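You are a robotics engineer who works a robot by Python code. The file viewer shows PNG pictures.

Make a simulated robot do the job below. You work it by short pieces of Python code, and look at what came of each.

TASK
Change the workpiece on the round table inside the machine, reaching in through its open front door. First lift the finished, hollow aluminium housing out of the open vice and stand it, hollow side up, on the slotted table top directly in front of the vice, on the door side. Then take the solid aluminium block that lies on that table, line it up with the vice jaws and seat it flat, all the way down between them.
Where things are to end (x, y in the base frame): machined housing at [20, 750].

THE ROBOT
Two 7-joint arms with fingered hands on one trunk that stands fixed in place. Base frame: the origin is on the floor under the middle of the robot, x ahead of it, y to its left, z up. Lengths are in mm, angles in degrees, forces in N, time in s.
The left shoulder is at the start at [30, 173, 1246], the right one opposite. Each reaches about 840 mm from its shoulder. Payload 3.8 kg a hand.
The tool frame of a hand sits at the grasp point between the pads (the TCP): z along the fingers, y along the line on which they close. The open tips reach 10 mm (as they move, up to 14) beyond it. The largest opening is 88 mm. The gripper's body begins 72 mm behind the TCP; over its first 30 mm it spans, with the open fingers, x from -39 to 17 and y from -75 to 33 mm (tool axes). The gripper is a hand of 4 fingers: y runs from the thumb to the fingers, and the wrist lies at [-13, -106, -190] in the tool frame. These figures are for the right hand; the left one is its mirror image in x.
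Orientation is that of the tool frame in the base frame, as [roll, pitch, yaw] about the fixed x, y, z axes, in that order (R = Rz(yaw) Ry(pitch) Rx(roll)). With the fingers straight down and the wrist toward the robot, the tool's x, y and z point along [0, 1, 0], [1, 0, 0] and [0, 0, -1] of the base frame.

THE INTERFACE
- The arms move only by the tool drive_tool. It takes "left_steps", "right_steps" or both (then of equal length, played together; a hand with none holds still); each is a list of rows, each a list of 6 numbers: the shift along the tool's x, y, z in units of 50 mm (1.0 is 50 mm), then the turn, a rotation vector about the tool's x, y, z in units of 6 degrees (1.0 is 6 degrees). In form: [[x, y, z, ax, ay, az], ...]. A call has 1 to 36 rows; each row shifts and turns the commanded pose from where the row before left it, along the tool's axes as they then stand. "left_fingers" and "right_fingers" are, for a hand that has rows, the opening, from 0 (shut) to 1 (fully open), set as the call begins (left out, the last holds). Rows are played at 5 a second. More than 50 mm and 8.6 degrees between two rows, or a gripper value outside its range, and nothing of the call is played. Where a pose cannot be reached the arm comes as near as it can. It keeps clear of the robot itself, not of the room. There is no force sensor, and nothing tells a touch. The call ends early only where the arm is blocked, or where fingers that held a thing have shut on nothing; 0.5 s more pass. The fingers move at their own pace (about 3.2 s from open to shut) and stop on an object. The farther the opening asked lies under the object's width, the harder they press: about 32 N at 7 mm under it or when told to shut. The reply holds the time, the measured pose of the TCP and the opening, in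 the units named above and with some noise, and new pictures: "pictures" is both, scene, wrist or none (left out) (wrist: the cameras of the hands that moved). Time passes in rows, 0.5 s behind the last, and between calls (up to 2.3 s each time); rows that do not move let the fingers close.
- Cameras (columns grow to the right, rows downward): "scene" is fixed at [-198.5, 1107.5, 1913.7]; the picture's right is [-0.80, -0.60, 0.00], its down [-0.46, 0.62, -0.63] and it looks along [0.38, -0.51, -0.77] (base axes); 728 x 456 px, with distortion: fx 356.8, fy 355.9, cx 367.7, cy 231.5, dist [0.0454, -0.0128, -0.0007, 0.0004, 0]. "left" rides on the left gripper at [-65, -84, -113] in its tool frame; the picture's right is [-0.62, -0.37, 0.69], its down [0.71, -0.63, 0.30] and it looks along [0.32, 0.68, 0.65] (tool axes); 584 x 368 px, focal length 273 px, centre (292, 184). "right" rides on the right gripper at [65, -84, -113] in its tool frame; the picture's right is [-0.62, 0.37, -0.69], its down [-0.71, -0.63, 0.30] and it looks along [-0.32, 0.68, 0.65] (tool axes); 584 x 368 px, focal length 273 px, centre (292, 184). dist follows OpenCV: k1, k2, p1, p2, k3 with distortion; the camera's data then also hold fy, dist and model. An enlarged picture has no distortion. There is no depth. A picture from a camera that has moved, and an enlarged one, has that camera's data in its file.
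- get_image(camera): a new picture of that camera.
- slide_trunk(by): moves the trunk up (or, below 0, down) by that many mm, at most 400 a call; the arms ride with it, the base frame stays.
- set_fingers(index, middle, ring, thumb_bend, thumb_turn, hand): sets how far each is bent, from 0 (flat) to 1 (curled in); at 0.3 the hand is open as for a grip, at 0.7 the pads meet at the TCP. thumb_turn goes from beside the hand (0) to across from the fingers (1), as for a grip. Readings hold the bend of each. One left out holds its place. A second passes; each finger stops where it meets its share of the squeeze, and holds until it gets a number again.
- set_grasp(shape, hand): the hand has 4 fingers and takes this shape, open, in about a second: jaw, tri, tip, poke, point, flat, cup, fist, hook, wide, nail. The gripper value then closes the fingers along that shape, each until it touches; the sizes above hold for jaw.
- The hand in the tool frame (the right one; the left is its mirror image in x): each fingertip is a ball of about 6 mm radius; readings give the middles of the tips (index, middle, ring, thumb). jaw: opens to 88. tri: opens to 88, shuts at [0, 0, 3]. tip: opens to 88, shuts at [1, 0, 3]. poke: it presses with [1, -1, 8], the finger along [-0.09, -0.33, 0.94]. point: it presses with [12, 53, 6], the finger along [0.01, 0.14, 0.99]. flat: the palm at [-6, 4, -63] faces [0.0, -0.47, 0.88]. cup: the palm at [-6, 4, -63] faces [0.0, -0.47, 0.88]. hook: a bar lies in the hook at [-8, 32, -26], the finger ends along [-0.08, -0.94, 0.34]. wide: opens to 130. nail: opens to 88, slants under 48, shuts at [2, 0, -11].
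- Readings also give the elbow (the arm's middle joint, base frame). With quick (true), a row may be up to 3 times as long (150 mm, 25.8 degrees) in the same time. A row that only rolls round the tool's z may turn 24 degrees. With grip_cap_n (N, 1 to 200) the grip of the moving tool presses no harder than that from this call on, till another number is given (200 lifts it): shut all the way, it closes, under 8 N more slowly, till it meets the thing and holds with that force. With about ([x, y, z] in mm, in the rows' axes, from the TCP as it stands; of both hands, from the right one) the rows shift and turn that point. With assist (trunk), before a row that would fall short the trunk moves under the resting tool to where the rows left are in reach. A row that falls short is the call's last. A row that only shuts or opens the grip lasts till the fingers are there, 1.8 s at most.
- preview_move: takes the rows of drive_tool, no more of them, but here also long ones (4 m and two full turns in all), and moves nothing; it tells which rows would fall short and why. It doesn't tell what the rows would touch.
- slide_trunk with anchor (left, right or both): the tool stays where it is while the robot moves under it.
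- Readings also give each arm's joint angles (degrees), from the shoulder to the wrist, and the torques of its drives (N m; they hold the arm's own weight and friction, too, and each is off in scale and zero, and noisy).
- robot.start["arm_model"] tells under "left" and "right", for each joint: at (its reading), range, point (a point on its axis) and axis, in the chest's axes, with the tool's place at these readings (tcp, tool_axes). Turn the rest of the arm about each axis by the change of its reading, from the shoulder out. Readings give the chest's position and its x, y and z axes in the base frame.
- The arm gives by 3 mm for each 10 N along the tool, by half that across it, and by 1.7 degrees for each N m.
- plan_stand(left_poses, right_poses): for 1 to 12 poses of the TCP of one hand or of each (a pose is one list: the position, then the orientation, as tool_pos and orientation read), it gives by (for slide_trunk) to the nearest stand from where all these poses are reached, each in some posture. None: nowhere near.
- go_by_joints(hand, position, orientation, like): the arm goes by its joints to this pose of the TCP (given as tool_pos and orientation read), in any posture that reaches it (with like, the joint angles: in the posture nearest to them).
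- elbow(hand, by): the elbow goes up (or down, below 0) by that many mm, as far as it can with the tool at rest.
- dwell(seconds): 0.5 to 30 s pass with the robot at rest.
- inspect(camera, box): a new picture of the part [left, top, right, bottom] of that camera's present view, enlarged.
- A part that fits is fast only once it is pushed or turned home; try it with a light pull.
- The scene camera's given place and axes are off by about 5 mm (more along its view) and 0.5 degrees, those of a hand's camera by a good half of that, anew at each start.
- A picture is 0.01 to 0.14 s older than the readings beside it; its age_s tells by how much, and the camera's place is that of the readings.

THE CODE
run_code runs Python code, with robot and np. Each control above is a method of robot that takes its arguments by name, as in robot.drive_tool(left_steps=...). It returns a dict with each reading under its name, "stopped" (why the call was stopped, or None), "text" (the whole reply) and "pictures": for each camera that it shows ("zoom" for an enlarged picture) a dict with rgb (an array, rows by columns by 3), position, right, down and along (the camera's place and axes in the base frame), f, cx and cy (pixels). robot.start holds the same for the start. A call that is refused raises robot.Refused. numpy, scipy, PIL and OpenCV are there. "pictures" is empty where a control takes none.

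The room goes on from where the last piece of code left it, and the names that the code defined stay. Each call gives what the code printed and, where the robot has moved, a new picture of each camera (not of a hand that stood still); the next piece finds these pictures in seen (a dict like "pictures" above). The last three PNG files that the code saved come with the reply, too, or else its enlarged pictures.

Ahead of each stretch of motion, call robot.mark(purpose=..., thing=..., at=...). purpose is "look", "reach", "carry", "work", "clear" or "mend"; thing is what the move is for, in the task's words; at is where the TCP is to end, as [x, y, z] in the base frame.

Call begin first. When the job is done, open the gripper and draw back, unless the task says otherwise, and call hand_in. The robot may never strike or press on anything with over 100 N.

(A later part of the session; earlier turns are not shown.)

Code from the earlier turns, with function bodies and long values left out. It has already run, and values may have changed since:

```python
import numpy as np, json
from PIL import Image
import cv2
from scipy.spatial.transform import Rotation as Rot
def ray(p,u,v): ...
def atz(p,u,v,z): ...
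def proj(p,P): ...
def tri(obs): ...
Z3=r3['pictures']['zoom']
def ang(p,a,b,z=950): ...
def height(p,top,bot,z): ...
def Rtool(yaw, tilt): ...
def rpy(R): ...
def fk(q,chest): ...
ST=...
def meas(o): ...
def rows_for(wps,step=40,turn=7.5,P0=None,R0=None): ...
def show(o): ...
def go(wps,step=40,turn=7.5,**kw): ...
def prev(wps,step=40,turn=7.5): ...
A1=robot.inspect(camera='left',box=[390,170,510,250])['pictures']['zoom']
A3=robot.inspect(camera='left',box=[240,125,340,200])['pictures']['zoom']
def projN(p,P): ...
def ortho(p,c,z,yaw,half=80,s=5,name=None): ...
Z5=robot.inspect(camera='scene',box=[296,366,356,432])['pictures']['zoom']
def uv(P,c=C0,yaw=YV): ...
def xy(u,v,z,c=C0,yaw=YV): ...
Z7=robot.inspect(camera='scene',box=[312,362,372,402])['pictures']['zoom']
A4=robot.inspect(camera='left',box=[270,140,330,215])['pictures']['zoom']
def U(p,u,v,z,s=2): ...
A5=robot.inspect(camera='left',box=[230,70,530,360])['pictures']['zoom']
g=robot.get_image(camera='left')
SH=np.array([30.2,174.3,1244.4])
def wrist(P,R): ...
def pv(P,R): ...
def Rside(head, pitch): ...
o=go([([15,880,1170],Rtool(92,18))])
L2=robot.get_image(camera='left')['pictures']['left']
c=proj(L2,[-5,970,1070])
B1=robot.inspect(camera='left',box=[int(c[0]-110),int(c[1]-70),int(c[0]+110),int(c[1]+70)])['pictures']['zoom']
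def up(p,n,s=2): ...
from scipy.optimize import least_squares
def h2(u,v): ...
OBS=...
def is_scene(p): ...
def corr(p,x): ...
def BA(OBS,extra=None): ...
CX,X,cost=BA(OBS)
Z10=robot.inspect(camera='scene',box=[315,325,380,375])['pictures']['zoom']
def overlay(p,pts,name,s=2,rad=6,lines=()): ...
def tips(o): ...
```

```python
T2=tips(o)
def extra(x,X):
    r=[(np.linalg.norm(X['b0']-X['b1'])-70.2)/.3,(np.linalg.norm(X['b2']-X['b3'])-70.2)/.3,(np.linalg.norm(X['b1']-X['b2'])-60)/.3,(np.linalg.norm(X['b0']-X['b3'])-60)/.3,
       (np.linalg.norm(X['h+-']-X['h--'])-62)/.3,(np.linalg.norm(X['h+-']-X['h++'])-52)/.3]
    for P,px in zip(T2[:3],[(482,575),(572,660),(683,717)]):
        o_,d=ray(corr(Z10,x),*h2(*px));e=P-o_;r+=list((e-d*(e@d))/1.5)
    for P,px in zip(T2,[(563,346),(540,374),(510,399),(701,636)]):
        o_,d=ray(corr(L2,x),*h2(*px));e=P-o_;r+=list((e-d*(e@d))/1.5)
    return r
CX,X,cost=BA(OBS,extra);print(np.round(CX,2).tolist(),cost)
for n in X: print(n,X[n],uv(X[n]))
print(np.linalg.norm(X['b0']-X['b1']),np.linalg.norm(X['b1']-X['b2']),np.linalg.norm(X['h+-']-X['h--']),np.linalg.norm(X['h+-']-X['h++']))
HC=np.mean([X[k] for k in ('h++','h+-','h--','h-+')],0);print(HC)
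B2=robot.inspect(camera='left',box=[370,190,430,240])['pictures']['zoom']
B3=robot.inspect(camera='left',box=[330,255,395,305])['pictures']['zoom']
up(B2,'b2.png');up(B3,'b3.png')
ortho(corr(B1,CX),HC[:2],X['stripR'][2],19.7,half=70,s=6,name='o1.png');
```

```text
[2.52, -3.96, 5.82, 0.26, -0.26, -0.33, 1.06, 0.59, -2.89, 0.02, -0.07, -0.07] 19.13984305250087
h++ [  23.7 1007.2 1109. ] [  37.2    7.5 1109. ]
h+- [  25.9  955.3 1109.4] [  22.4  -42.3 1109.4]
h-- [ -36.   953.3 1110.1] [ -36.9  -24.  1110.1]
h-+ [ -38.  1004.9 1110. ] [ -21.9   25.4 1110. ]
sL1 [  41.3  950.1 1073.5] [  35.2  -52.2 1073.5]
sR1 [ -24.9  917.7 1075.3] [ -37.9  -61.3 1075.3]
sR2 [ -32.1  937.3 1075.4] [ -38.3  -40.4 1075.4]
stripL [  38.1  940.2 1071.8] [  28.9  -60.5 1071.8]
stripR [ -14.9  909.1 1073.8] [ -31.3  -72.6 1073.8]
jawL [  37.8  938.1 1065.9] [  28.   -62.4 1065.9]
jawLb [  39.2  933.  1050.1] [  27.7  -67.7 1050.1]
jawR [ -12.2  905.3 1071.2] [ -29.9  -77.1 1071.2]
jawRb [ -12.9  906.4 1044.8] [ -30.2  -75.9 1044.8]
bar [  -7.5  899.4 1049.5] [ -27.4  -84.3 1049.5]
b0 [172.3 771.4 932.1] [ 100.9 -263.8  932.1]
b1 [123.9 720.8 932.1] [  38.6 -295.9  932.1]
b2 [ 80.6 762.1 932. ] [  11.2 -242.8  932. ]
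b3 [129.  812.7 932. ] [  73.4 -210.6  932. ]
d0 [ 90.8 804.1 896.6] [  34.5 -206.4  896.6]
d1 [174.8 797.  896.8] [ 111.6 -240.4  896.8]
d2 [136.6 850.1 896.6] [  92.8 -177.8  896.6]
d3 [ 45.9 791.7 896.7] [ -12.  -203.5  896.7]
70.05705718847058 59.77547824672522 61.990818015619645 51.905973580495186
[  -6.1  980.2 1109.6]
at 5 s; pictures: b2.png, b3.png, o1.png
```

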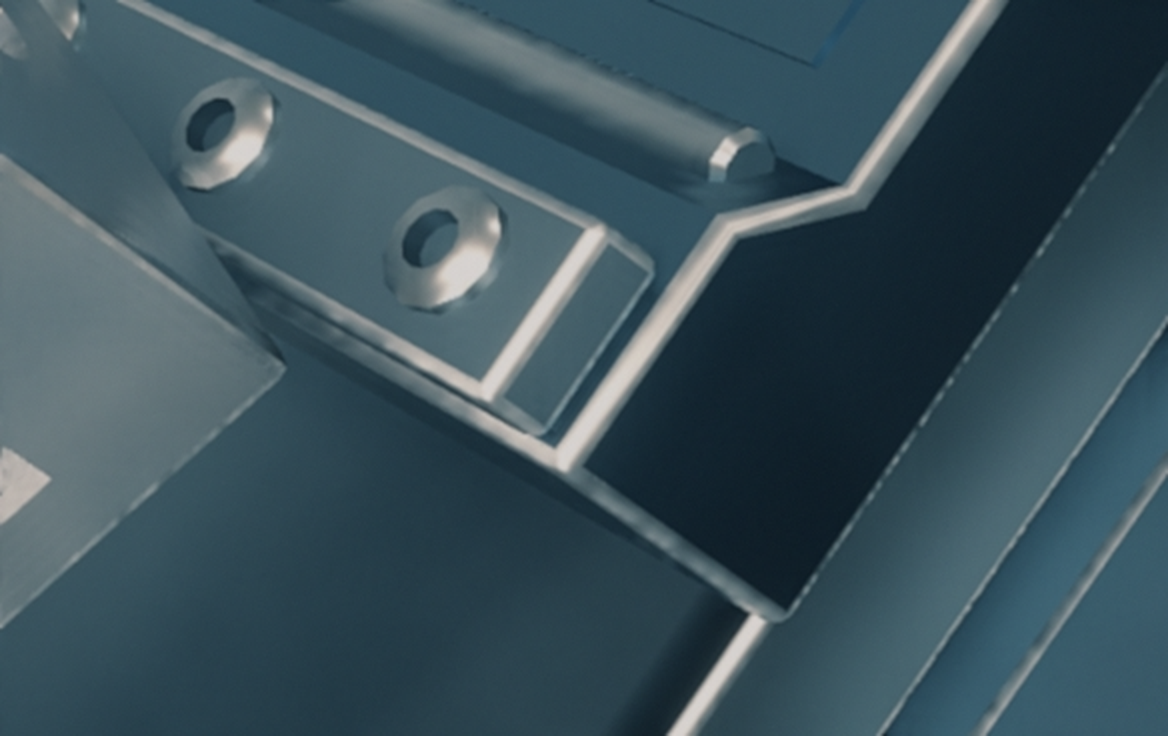

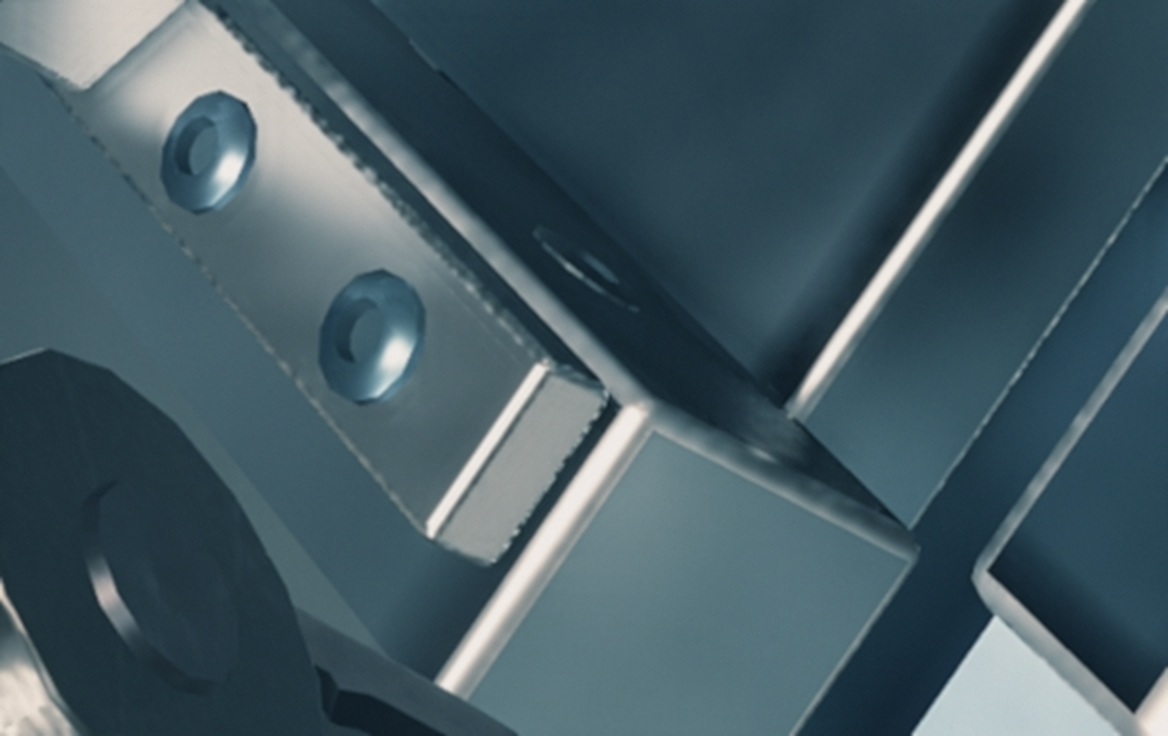

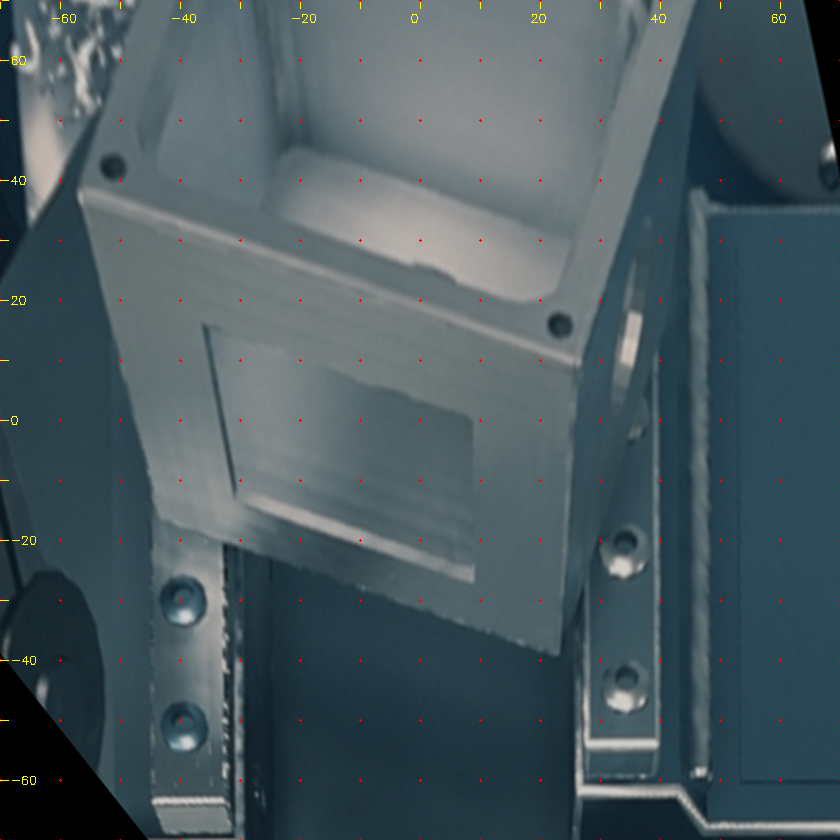

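```python
ST['P']=np.array([17.0,880.2,1170.6])
RG=Rtool(92.1,20)
PG=xy(7.5,-27.7,1098.5,c=HC[:2],yaw=2.1);print(PG,np.linalg.norm(wrist(PG,RG)-SH))
rows,_,_=rows_for([(PG+[0,-8,28],RG,11),(PG,RG,10)]);t=robot.preview_move(left_steps=rows)['text'];print(t)
assert t.startswith('every')
robot.mark(purpose='reach',thing='finished aluminium housing',at=[float(v) for v in PG])
o=go([(PG+[0,-8,28],RG,11)],left_fingers=0.45)
L3=robot.get_image(camera='left')['pictures']['left']
def boxlines(c,yaw,a,b,z0,z1):
    P=[xy(i*a/2,j*b/2,z,c=np.array(c[:2]),yaw=yaw) for z in (z0,z1) for i,j in ((1,1),(1,-1),(-1,-1),(-1,1))]
    return [(P[i],P[(i+1)%4]) for i in range(4)]+[(P[4+i],P[4+(i+1)%4]) for i in range(4)]+[(P[i],P[4+i]) for i in range(4)]
C1=robot.inspect(camera='left',box=[220,150,440,330])['pictures']['zoom']
Z11=robot.inspect(camera='scene',box=[285,355,385,435])['pictures']['zoom']
HL=boxlines(HC,2.1,70,60,1074.6,1109.6)
overlay(C1,tips(o),'t1.png',lines=HL);overlay(Z11,tips(o),'t2.png',lines=HL)
```

```text
[   2.4  952.8 1098.5] 614.5012349040995
every row is in reach
left fingertips at the last pose, as now bent (base frame): [[6.0, 999.0, 1113.0], [-8.0, 1000.0, 1113.0], [-22.0, 999.0, 1116.0], [4.0, 906.0, 1080.0]]
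stopped None
clock 6.8
left_tool_pos [3.1, 944.0, 1124.7]
left_orientation [160.3, -0.1, -178.0]
left_opening 39.1
left_bend [0.52, 0.52, 0.52, 0.52, 1.0]
left_fingertips [[-5.4, 25.6, 3.9], [8.7, 25.1, 2.6], [22.1, 25.7, -0.1], [-0.5, -26.4, 2.7]]
left_joint angles [92.0, 49.1, -4.3, 39.2, 13.8, 15.4, -10.2]
left_joint torques [0.35, -14.02, -0.14, -6.78, 0.13, -0.98, 0.0]
left_elbow [13.4, 488.3, 1328.0]
chest position [0.4, 1.3, 1245.9]
rows 8 err [ 0.7 -0.8 -1.8] [-0.3  0.1 -0.1]
at 7 s; pictures: scene, left, t1.png, t2.png
```

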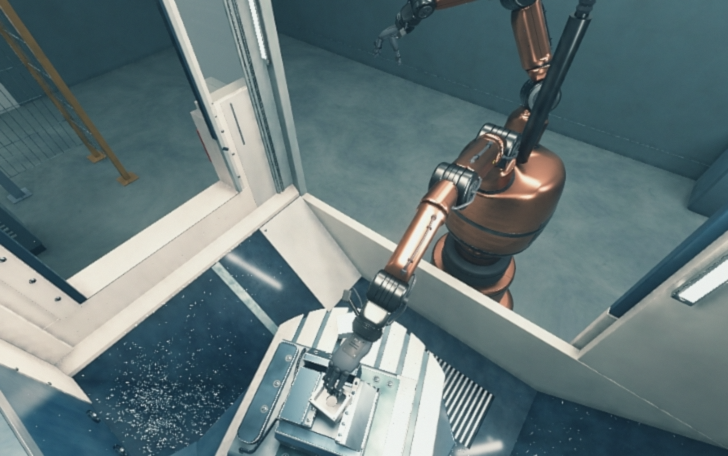

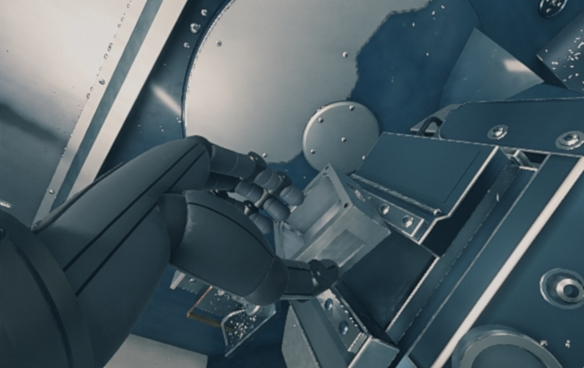

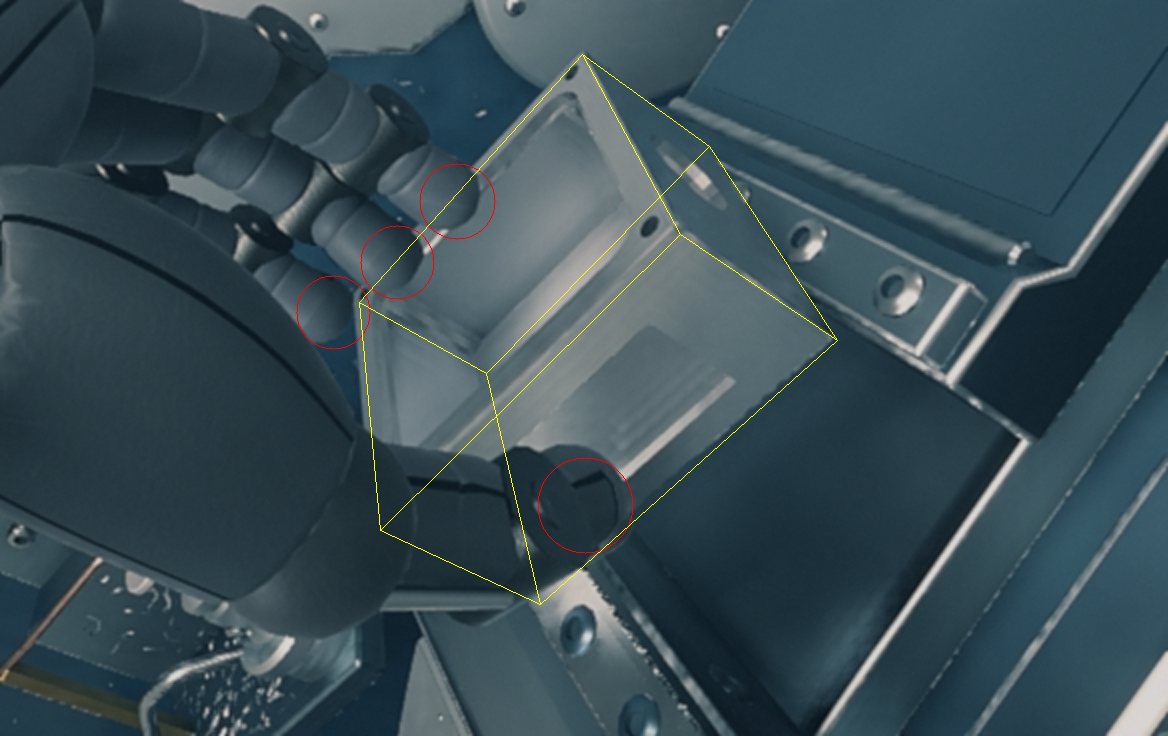

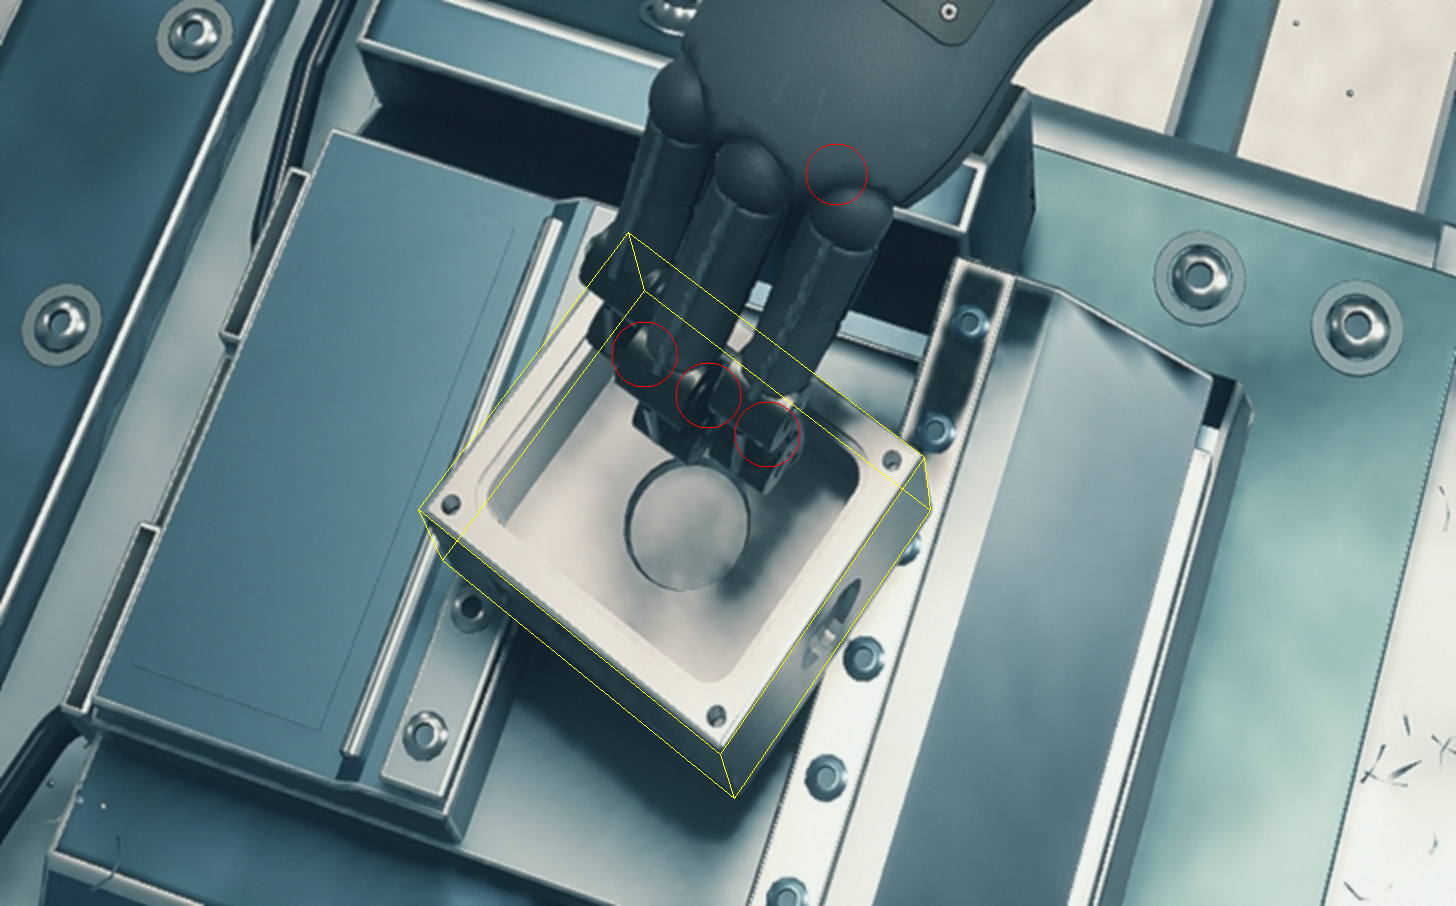

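```python
PG=PG+[-0.5,1.0,-0.5]
o=go([(PG,RG,10)])
o=robot.drive_tool(left_steps=[[0]*6],left_fingers=0.0);show(o)
C2=robot.inspect(camera='left',box=[200,120,440,320])['pictures']['zoom']
Z12=robot.inspect(camera='scene',box=[285,355,385,435])['pictures']['zoom']
overlay(C2,tips(o),'t1.png',lines=HL);overlay(Z12,tips(o),'t2.png',lines=HL)
```

```text
stopped None
clock 8.0
left_tool_pos [1.3, 953.4, 1098.7]
left_orientation [160.3, -0.1, -178.0]
left_opening 39.1
left_bend [0.52, 0.52, 0.52, 0.52, 1.0]
left_fingertips [[-5.4, 25.6, 3.9], [8.7, 25.1, 2.6], [22.1, 25.7, -0.1], [-0.5, -26.4, 2.7]]
left_joint angles [92.1, 55.6, -5.0, 30.9, 13.8, 17.1, -9.3]
left_joint torques [0.06, -14.32, -0.48, -6.48, 0.13, -0.98, 0.09]
left_elbow [16.7, 495.4, 1292.7]
chest position [0.5, 1.3, 1245.9]
rows 3 err [-0.6 -0.4  0.7] [-0.3  0.1 -0.1]
stopped None
clock 11.1
left_tool_pos [1.3, 954.5, 1099.1]
left_orientation [160.4, -0.1, -178.0]
left_opening 0.8
left_bend [0.69, 0.71, 0.71, 0.66, 1.0]
left_fingertips [[-4.0, 4.6, 4.0], [6.1, 5.8, 3.5], [23.0, 3.7, -0.7], [-2.1, -8.5, 2.3]]
left_joint angles [92.1, 55.8, -5.2, 30.3, 13.7, 17.5, -9.0]
left_joint torques [0.02, -14.95, -0.76, -8.39, 0.15, -1.25, 0.11]
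left_elbow [16.3, 491.9, 1292.2]
chest position [0.5, 1.7, 1245.9]
at 11 s; pictures: scene, left, t1.png, t2.png
```

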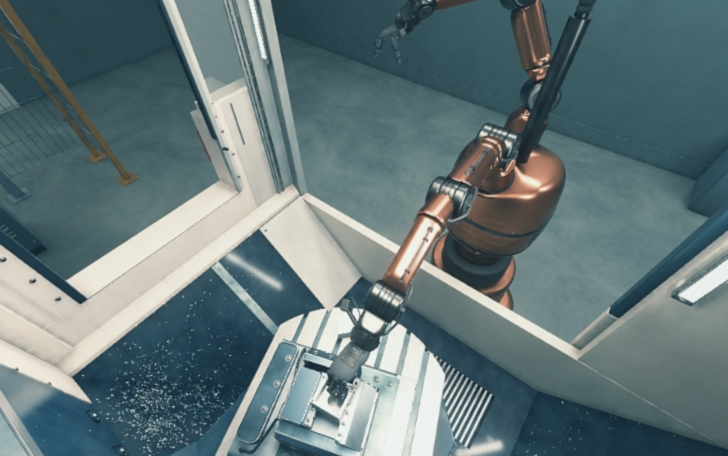

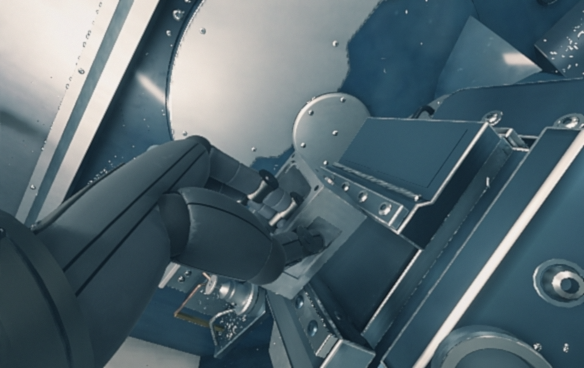

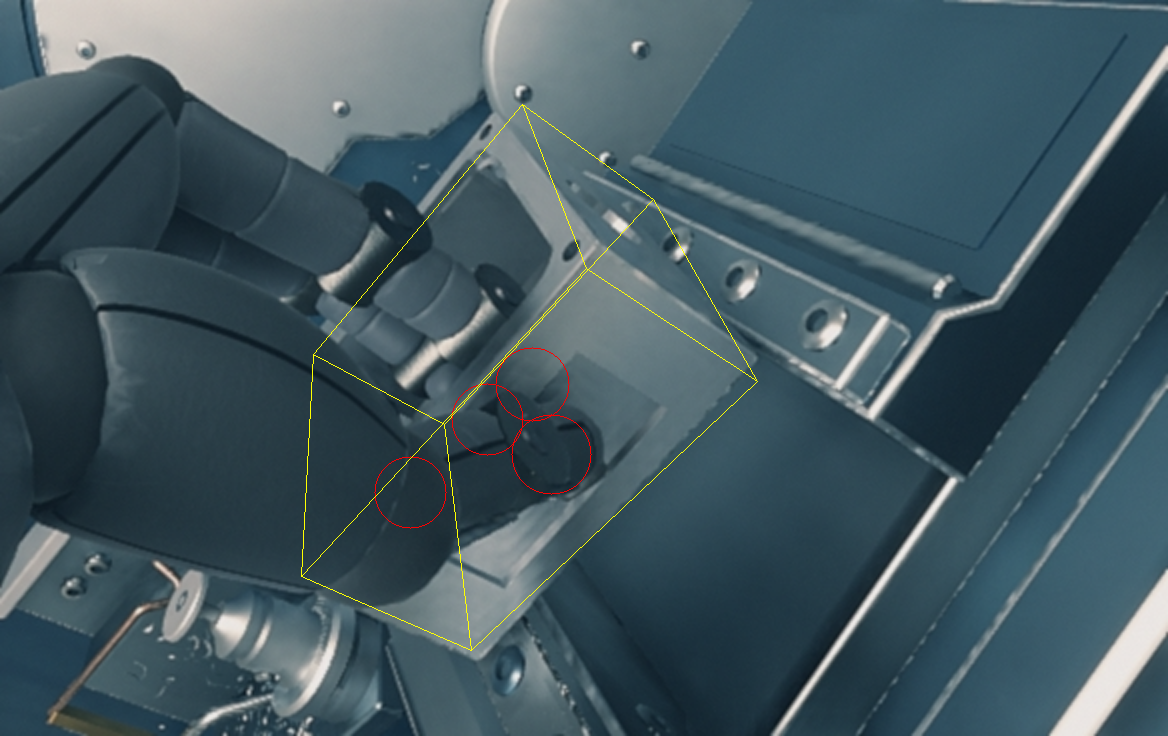

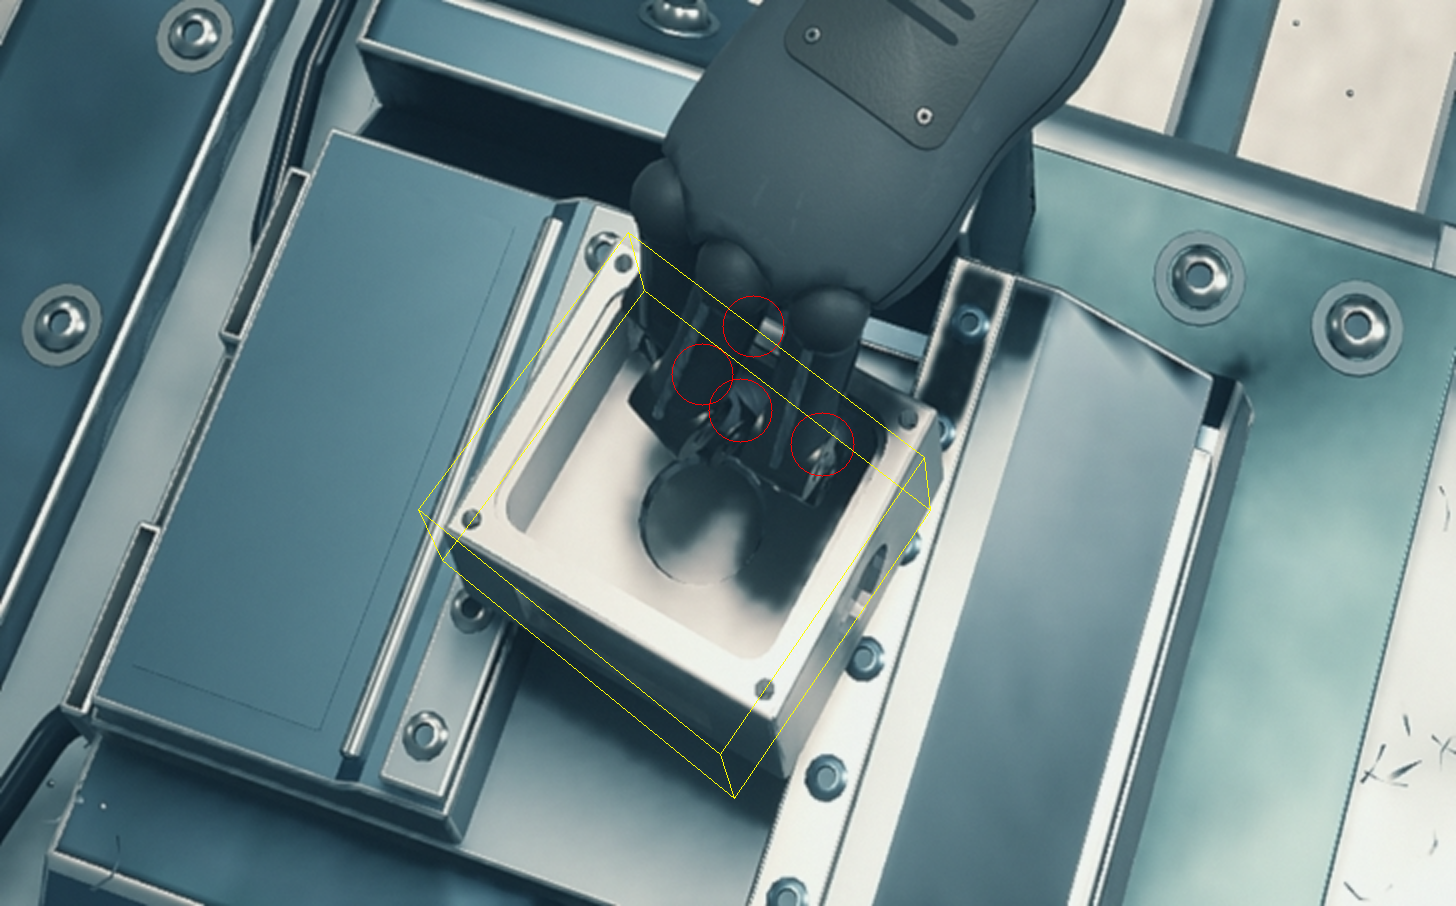

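```python
robot.mark(purpose='carry',thing='finished aluminium housing',at=[28,724,920])
o=go([(PG+[0,-3,16],RG,8),(PG+[3,-22,36],Rtool(91,18),14)])
C3=robot.inspect(camera='left',box=[200,120,440,320])['pictures']['zoom']
Z13=robot.inspect(camera='scene',box=[290,355,390,435])['pictures']['zoom']
up(C3,'t1.png');up(Z13,'t2.png')
```

```text
stopped None
clock 12.5
left_tool_pos [5.4, 931.9, 1135.2]
left_orientation [162.0, 0.1, -179.3]
left_opening 0.0
left_bend [0.69, 0.71, 0.71, 0.66, 1.0]
left_fingertips [[-4.0, 4.6, 4.0], [9.0, 3.2, 1.9], [22.9, 3.0, -0.6], [-2.1, -8.5, 2.3]]
left_joint angles [93.2, 45.0, -1.4, 44.6, 14.0, 15.7, -13.1]
left_joint torques [-0.37, -14.6, -0.56, -8.42, 0.07, -1.24, 0.1]
left_elbow [16.5, 480.0, 1350.4]
chest position [0.5, 1.6, 1245.9]
rows 5 err [0.5 0.1 1.2] [ 0.  -0.1 -0.3]
at 12 s; pictures: scene, left, t1.png, t2.png
```

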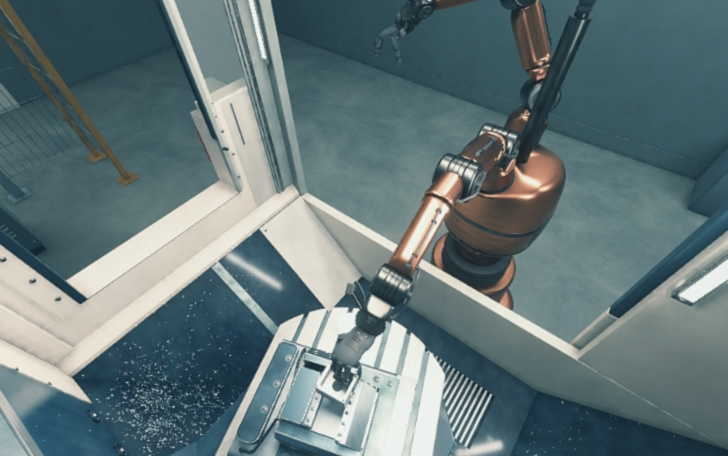

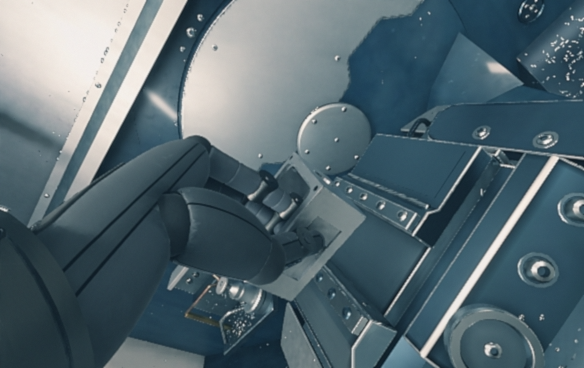

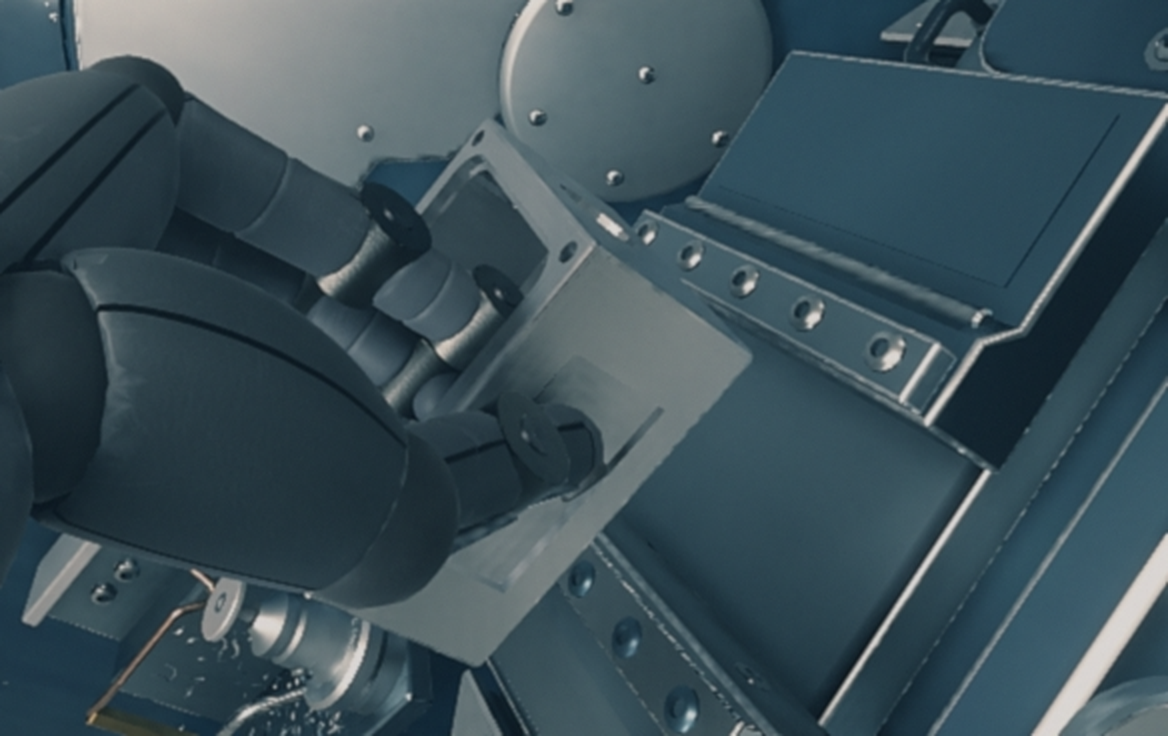

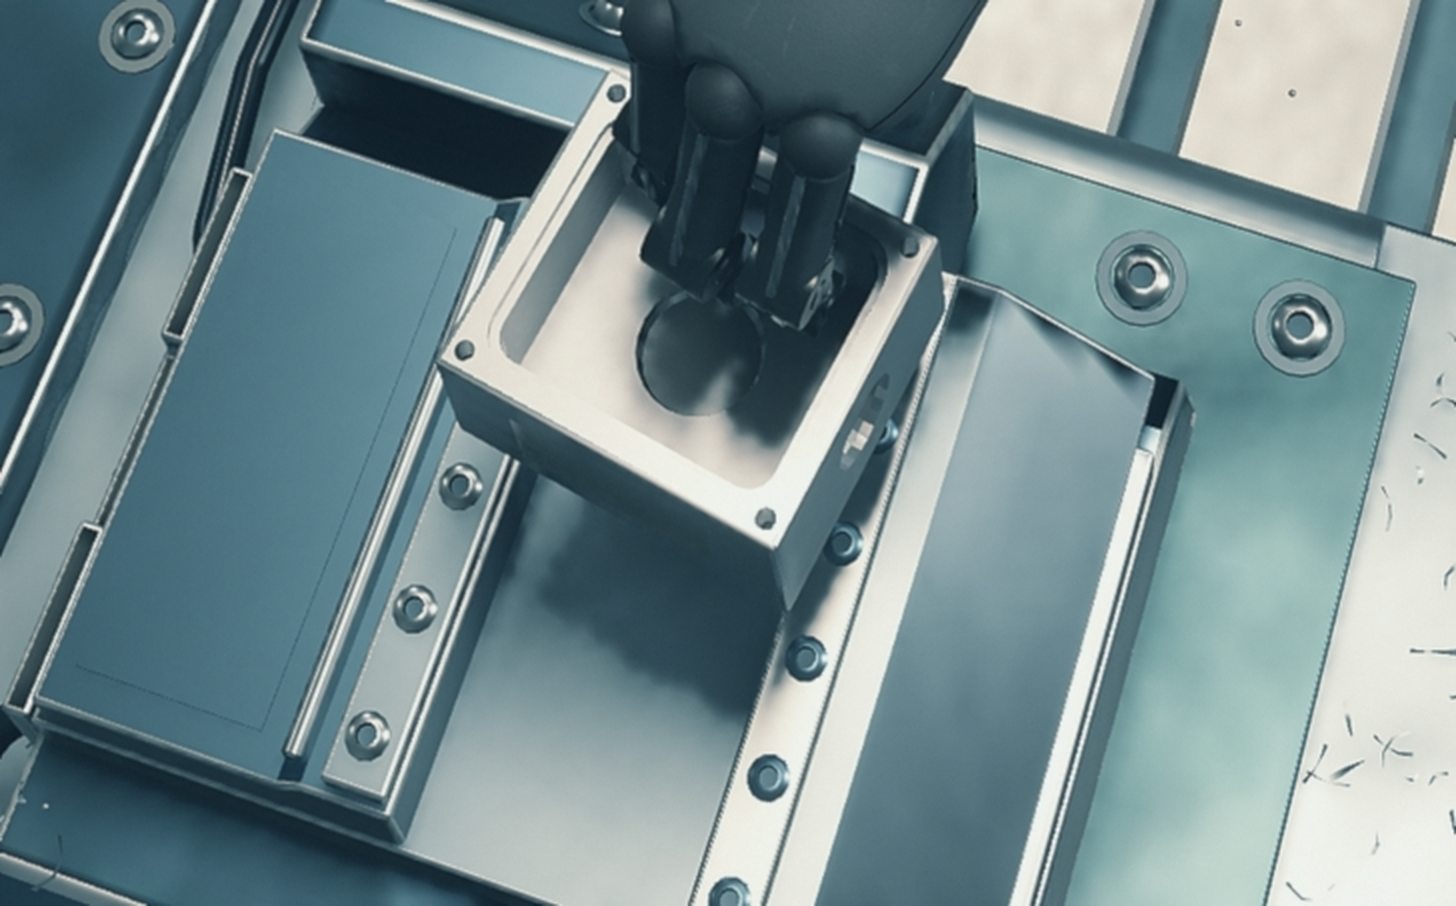

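```python
def fitpose(obs,c0,R0):
    def res(x):
        R=Rot.from_rotvec(x[3:]).as_matrix()@R0;r=[]
        for p,px,m in obs:
            o_,d=ray(corr(p,CX),*h2(*px));e=x[:3]+R@np.array(m,float)-o_;r+=list(e-d*(e@d))
        return np.array(r)
    s=least_squares(res,np.r_[c0,0,0,0]);return s.x[:3],Rot.from_rotvec(s.x[3:]).as_matrix()@R0,np.linalg.norm(s.fun.reshape(-1,3),axis=1)
obs=[(Z13,(464,350),(31,26,35)),(Z13,(616,93),(31,-26,35)),(Z13,(909,247),(-31,-26,35)),(Z13,(765,518),(-31,26,35)),(Z13,(787,612),(-35,30,0)),(Z13,(459,427),(35,30,0)),
(C3,(479,136),(31,26,35)),(C3,(568,252),(31,-26,35)),(C3,(752,356),(35,-30,0)),(C3,(480,667),(-35,-30,0))]
hc,hR,e=fitpose(obs,[0,960,1110],np.eye(3));print(hc,rpy(hR),e)
Pm,Rm=meas(o);Rm=ST['R']
hc_t=Rm.T@(hc-Pm);hR_t=Rm.T@hR
Rz=lambda a:Rot.from_euler('z',a,degrees=True).as_matrix()
RP=Rz(10)@hR_t.T;PP=np.array([20,750,897.])-RP@hc_t;print(PP,rpy(RP))
print('plate front',[atz(corr(A5,CX),*h2(*p),897) for p in [(800,160),(680,375),(570,575)]])
W=[([12,850,1128],Rtool(91,15),30),([22,770,1085],RP,35),(PP+[0,8,90],RP,35),(PP+[0,0,25],RP,25)]
prev(W+[(PP,RP,10)])
```

```text
[  -6.   955.8 1113.5] [np.float64(1.7052037533512485), np.float64(1.4199685984993264), np.float64(10.305485145102946)] [0.7 1.  0.5 0.1 0.4 1.4 1.6 0.8 0.3 1.3]
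[ 30.6 726.6 919.6] [np.float64(163.45381214944396), np.float64(1.6764452691527976), np.float64(-179.26308080367494)]
plate front [array([222.3, 902.1, 897. ]), array([ 49.9, 840.6, 897. ]), array([-117.6,  779.6,  897. ])]
15 every row is in reach
left fingertips at the last pose, as now bent (base frame): [[36.0, 732.0, 917.0], [22.0, 731.0, 919.0], [8.0, 729.0, 920.0], [33.0, 719.0, 915.0]]
at 12 s; pictures: scene
```

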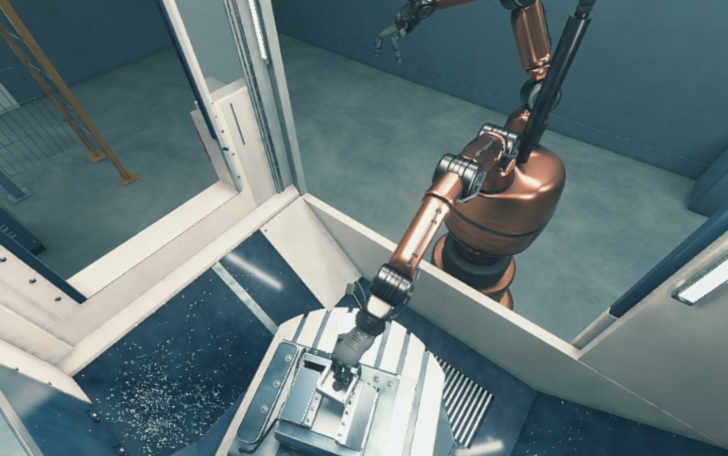

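```python
robot.mark(purpose='carry',thing='finished aluminium housing',at=[float(v) for v in PP])
o=go(W)
L4=robot.get_image(camera='left')['pictures']['left']
C4=robot.inspect(camera='left',box=[200,120,440,320])['pictures']['zoom']
C5=robot.inspect(camera='left',box=[330,20,584,220])['pictures']['zoom']
Z14=robot.inspect(camera='scene',box=[285,362,385,440])['pictures']['zoom']
Pm,Rm=meas(o)
BC=np.mean([X['b%d'%i] for i in range(4)],0);d=X['b0']-X['b1']+X['b3']-X['b2'];BY=np.degrees(np.arctan2(d[1],d[0]));print(BC,BY)
BL=boxlines(BC,BY,70,60,897,932)
def objlines(c,R): return [(c+R@a,c+R@b) for a,b in boxlines([0,0],0,70,60,0,35)]
overlay(C4,[X['d0'],X['d3']],'t1.png',rad=1.5,lines=objlines(Pm+Rm@hc_t,Rm@hR_t));overlay(C5,[X['d0'],X['d1'],X['d2'],X['d3']],'t2.png',rad=1.5,lines=BL);up(Z14,'t3.png')
```

```text
stopped None
clock 15.4
left_tool_pos [31.8, 728.8, 944.0]
left_orientation [163.6, 1.5, -179.2]
left_opening 0.0
left_bend [0.7, 0.71, 0.71, 0.67, 1.0]
left_fingertips [[-4.0, 4.6, 4.0], [10.3, 3.8, 3.0], [22.9, 3.0, -0.6], [-0.8, -8.6, 2.0]]
left_joint angles [107.0, 41.3, 19.8, 107.4, 2.6, -40.4, -13.2]
left_joint torques [0.35, -11.73, 1.74, -3.56, 0.0, -1.39, 0.11]
left_elbow [-26.7, 466.2, 1372.5]
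chest position [0.4, 1.7, 1246.2]
rows 12 err [ 1.2  2.2 -0.6] [-0.1  0.2  0.1]
[126.4 766.8 932.1] 46.30478254173694
at 15 s; pictures: scene, left, t1.png, t2.png, t3.png
```

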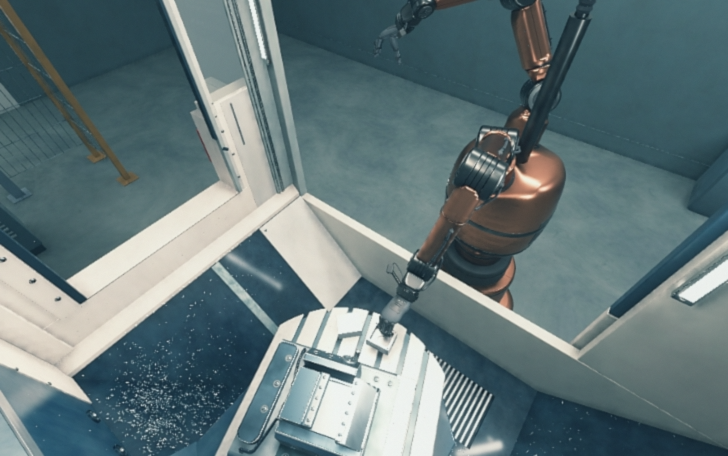

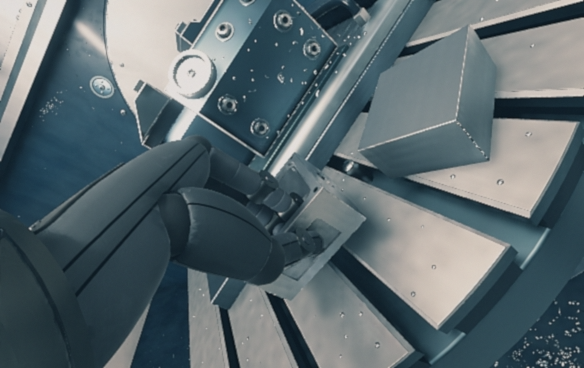

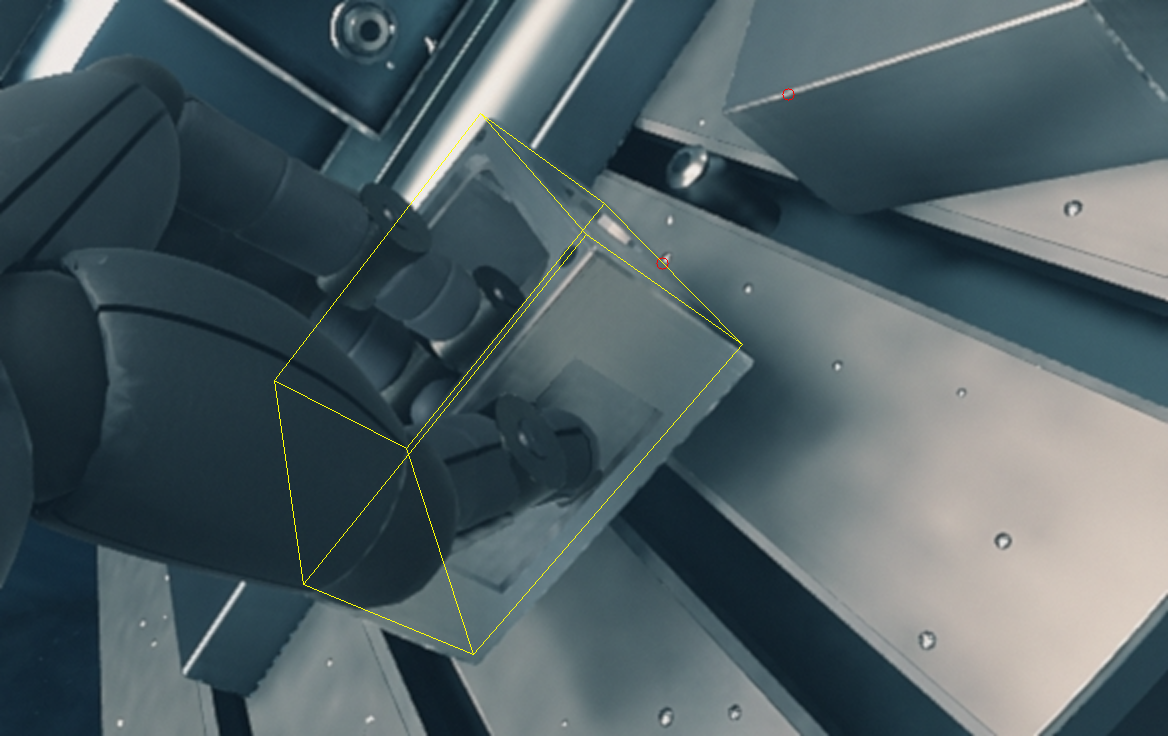

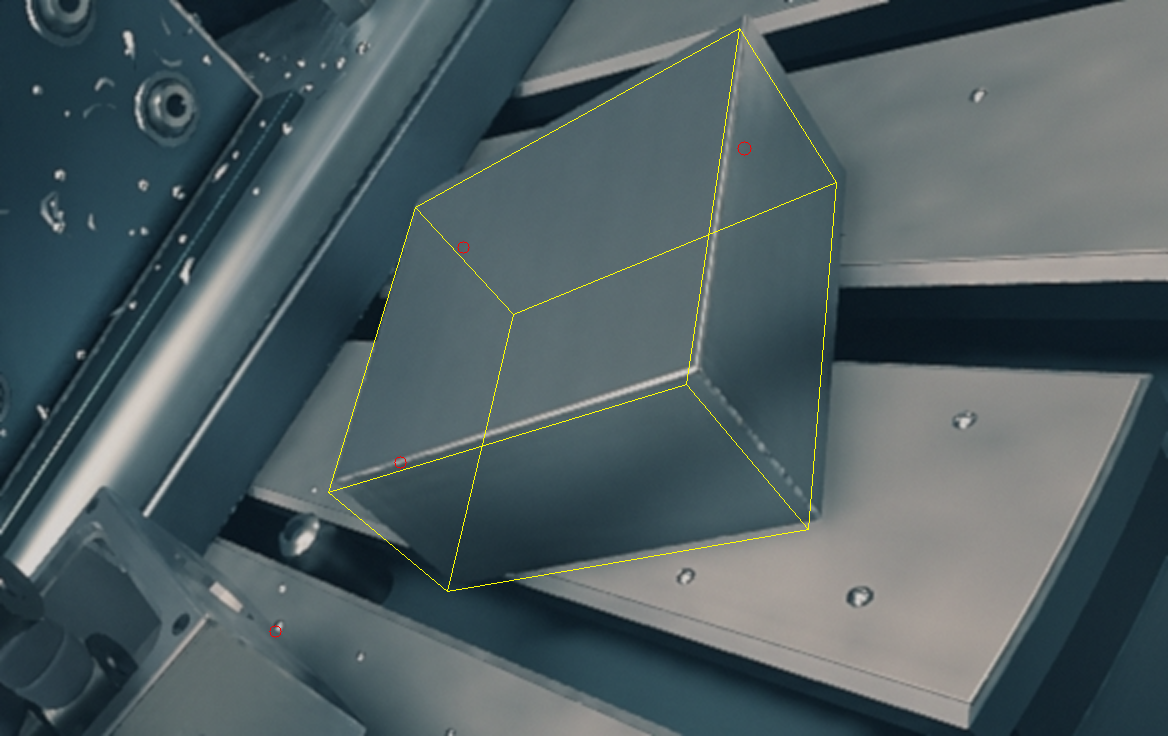

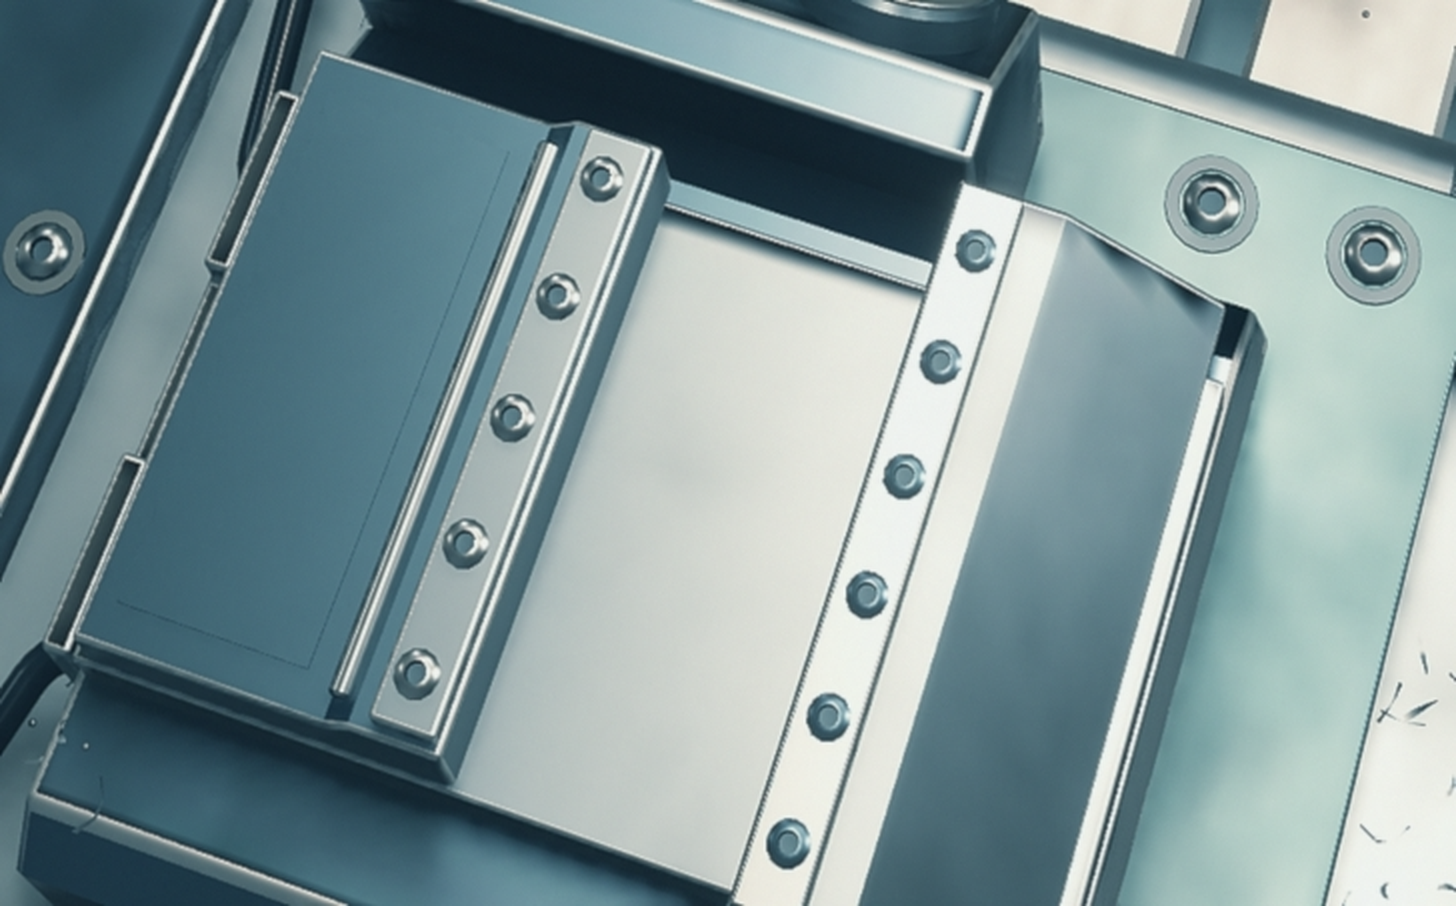

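```python
np.set_printoptions(precision=2,suppress=True)
for p in (L4,C4,C5,robot.get_image(camera='left')['pictures']['left']): print(p['position'],Rm.T@(p['position']-Pm),np.round(p['along'],4).tolist())
print(tri([(corr(C5,CX),*h2(278,626)),(corr(Z3,CX),395,286)]))
print(tri([(corr(C5,CX),*h2(686,576)),(corr(Z3,CX),376,126)]))
print(tri([(corr(C5,CX),*h2(860,596)),(corr(Z3,CX),383,85)]))
print(tri([(corr(C4,CX),*h2(1003,541)),(corr(Z3,CX),473,117)]))
print(tri([(corr(C5,CX),*h2(696,369)),(corr(Z3,CX),359,67)]))
print(tri([(corr(C5,CX),*h2(746,12)),(corr(Z3,CX),227,86)]))
print(tri([(corr(C5,CX),*h2(331,482)),(corr(Z3,CX),376,173)]))
Z15=robot.inspect(camera='scene',box=[335,300,425,370])['pictures']['zoom']
overlay(Z15,[np.array([20,750,897.])],'t1.png',rad=2,lines=objlines(Pm+Rm@hc_t,Rm@hR_t))
ortho(corr(Z14,CX),HC[:2],1067,19.7,half=70,s=7,name='o1.png');
```

```text
[  96.7  613.6 1030.6] [ -65.53  -87.4  -114.24] [-0.3254, 0.8357, -0.4423]
[  96.7  613.6 1030.6] [ -65.53  -87.4  -114.24] [-0.3254, 0.8357, -0.4423]
[  96.7  613.6 1030.6] [ -65.53  -87.4  -114.24] [-0.3254, 0.8357, -0.4423]
[  96.7  613.6 1030.6] [ -65.53  -87.4  -114.24] [-0.3254, 0.8357, -0.4423]
(array([ 46.57, 791.94, 896.59]), [0.5946379910159226, 0.594637991015898])
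(array([108.13, 728.69, 896.04]), [0.9703107545987731, 0.9703107545987517])
(array([119.62, 707.54, 896.13]), [0.9008292205458457, 0.9008292205459081])
(array([ 69.48, 693.13, 895.68]), [0.5486755849947582, 0.54867558499471])
(array([124.91, 720.89, 932.25]), [1.034960498291942, 1.0349604982919092])
(array([172.98, 771.1 , 932.85]), [1.0871791969440443, 1.0871791969441174])
(array([ 81.36, 762.33, 932.58]), [0.8015991425964698, 0.8015991425964317])
at 15 s; pictures: t1.png, o1.png
```

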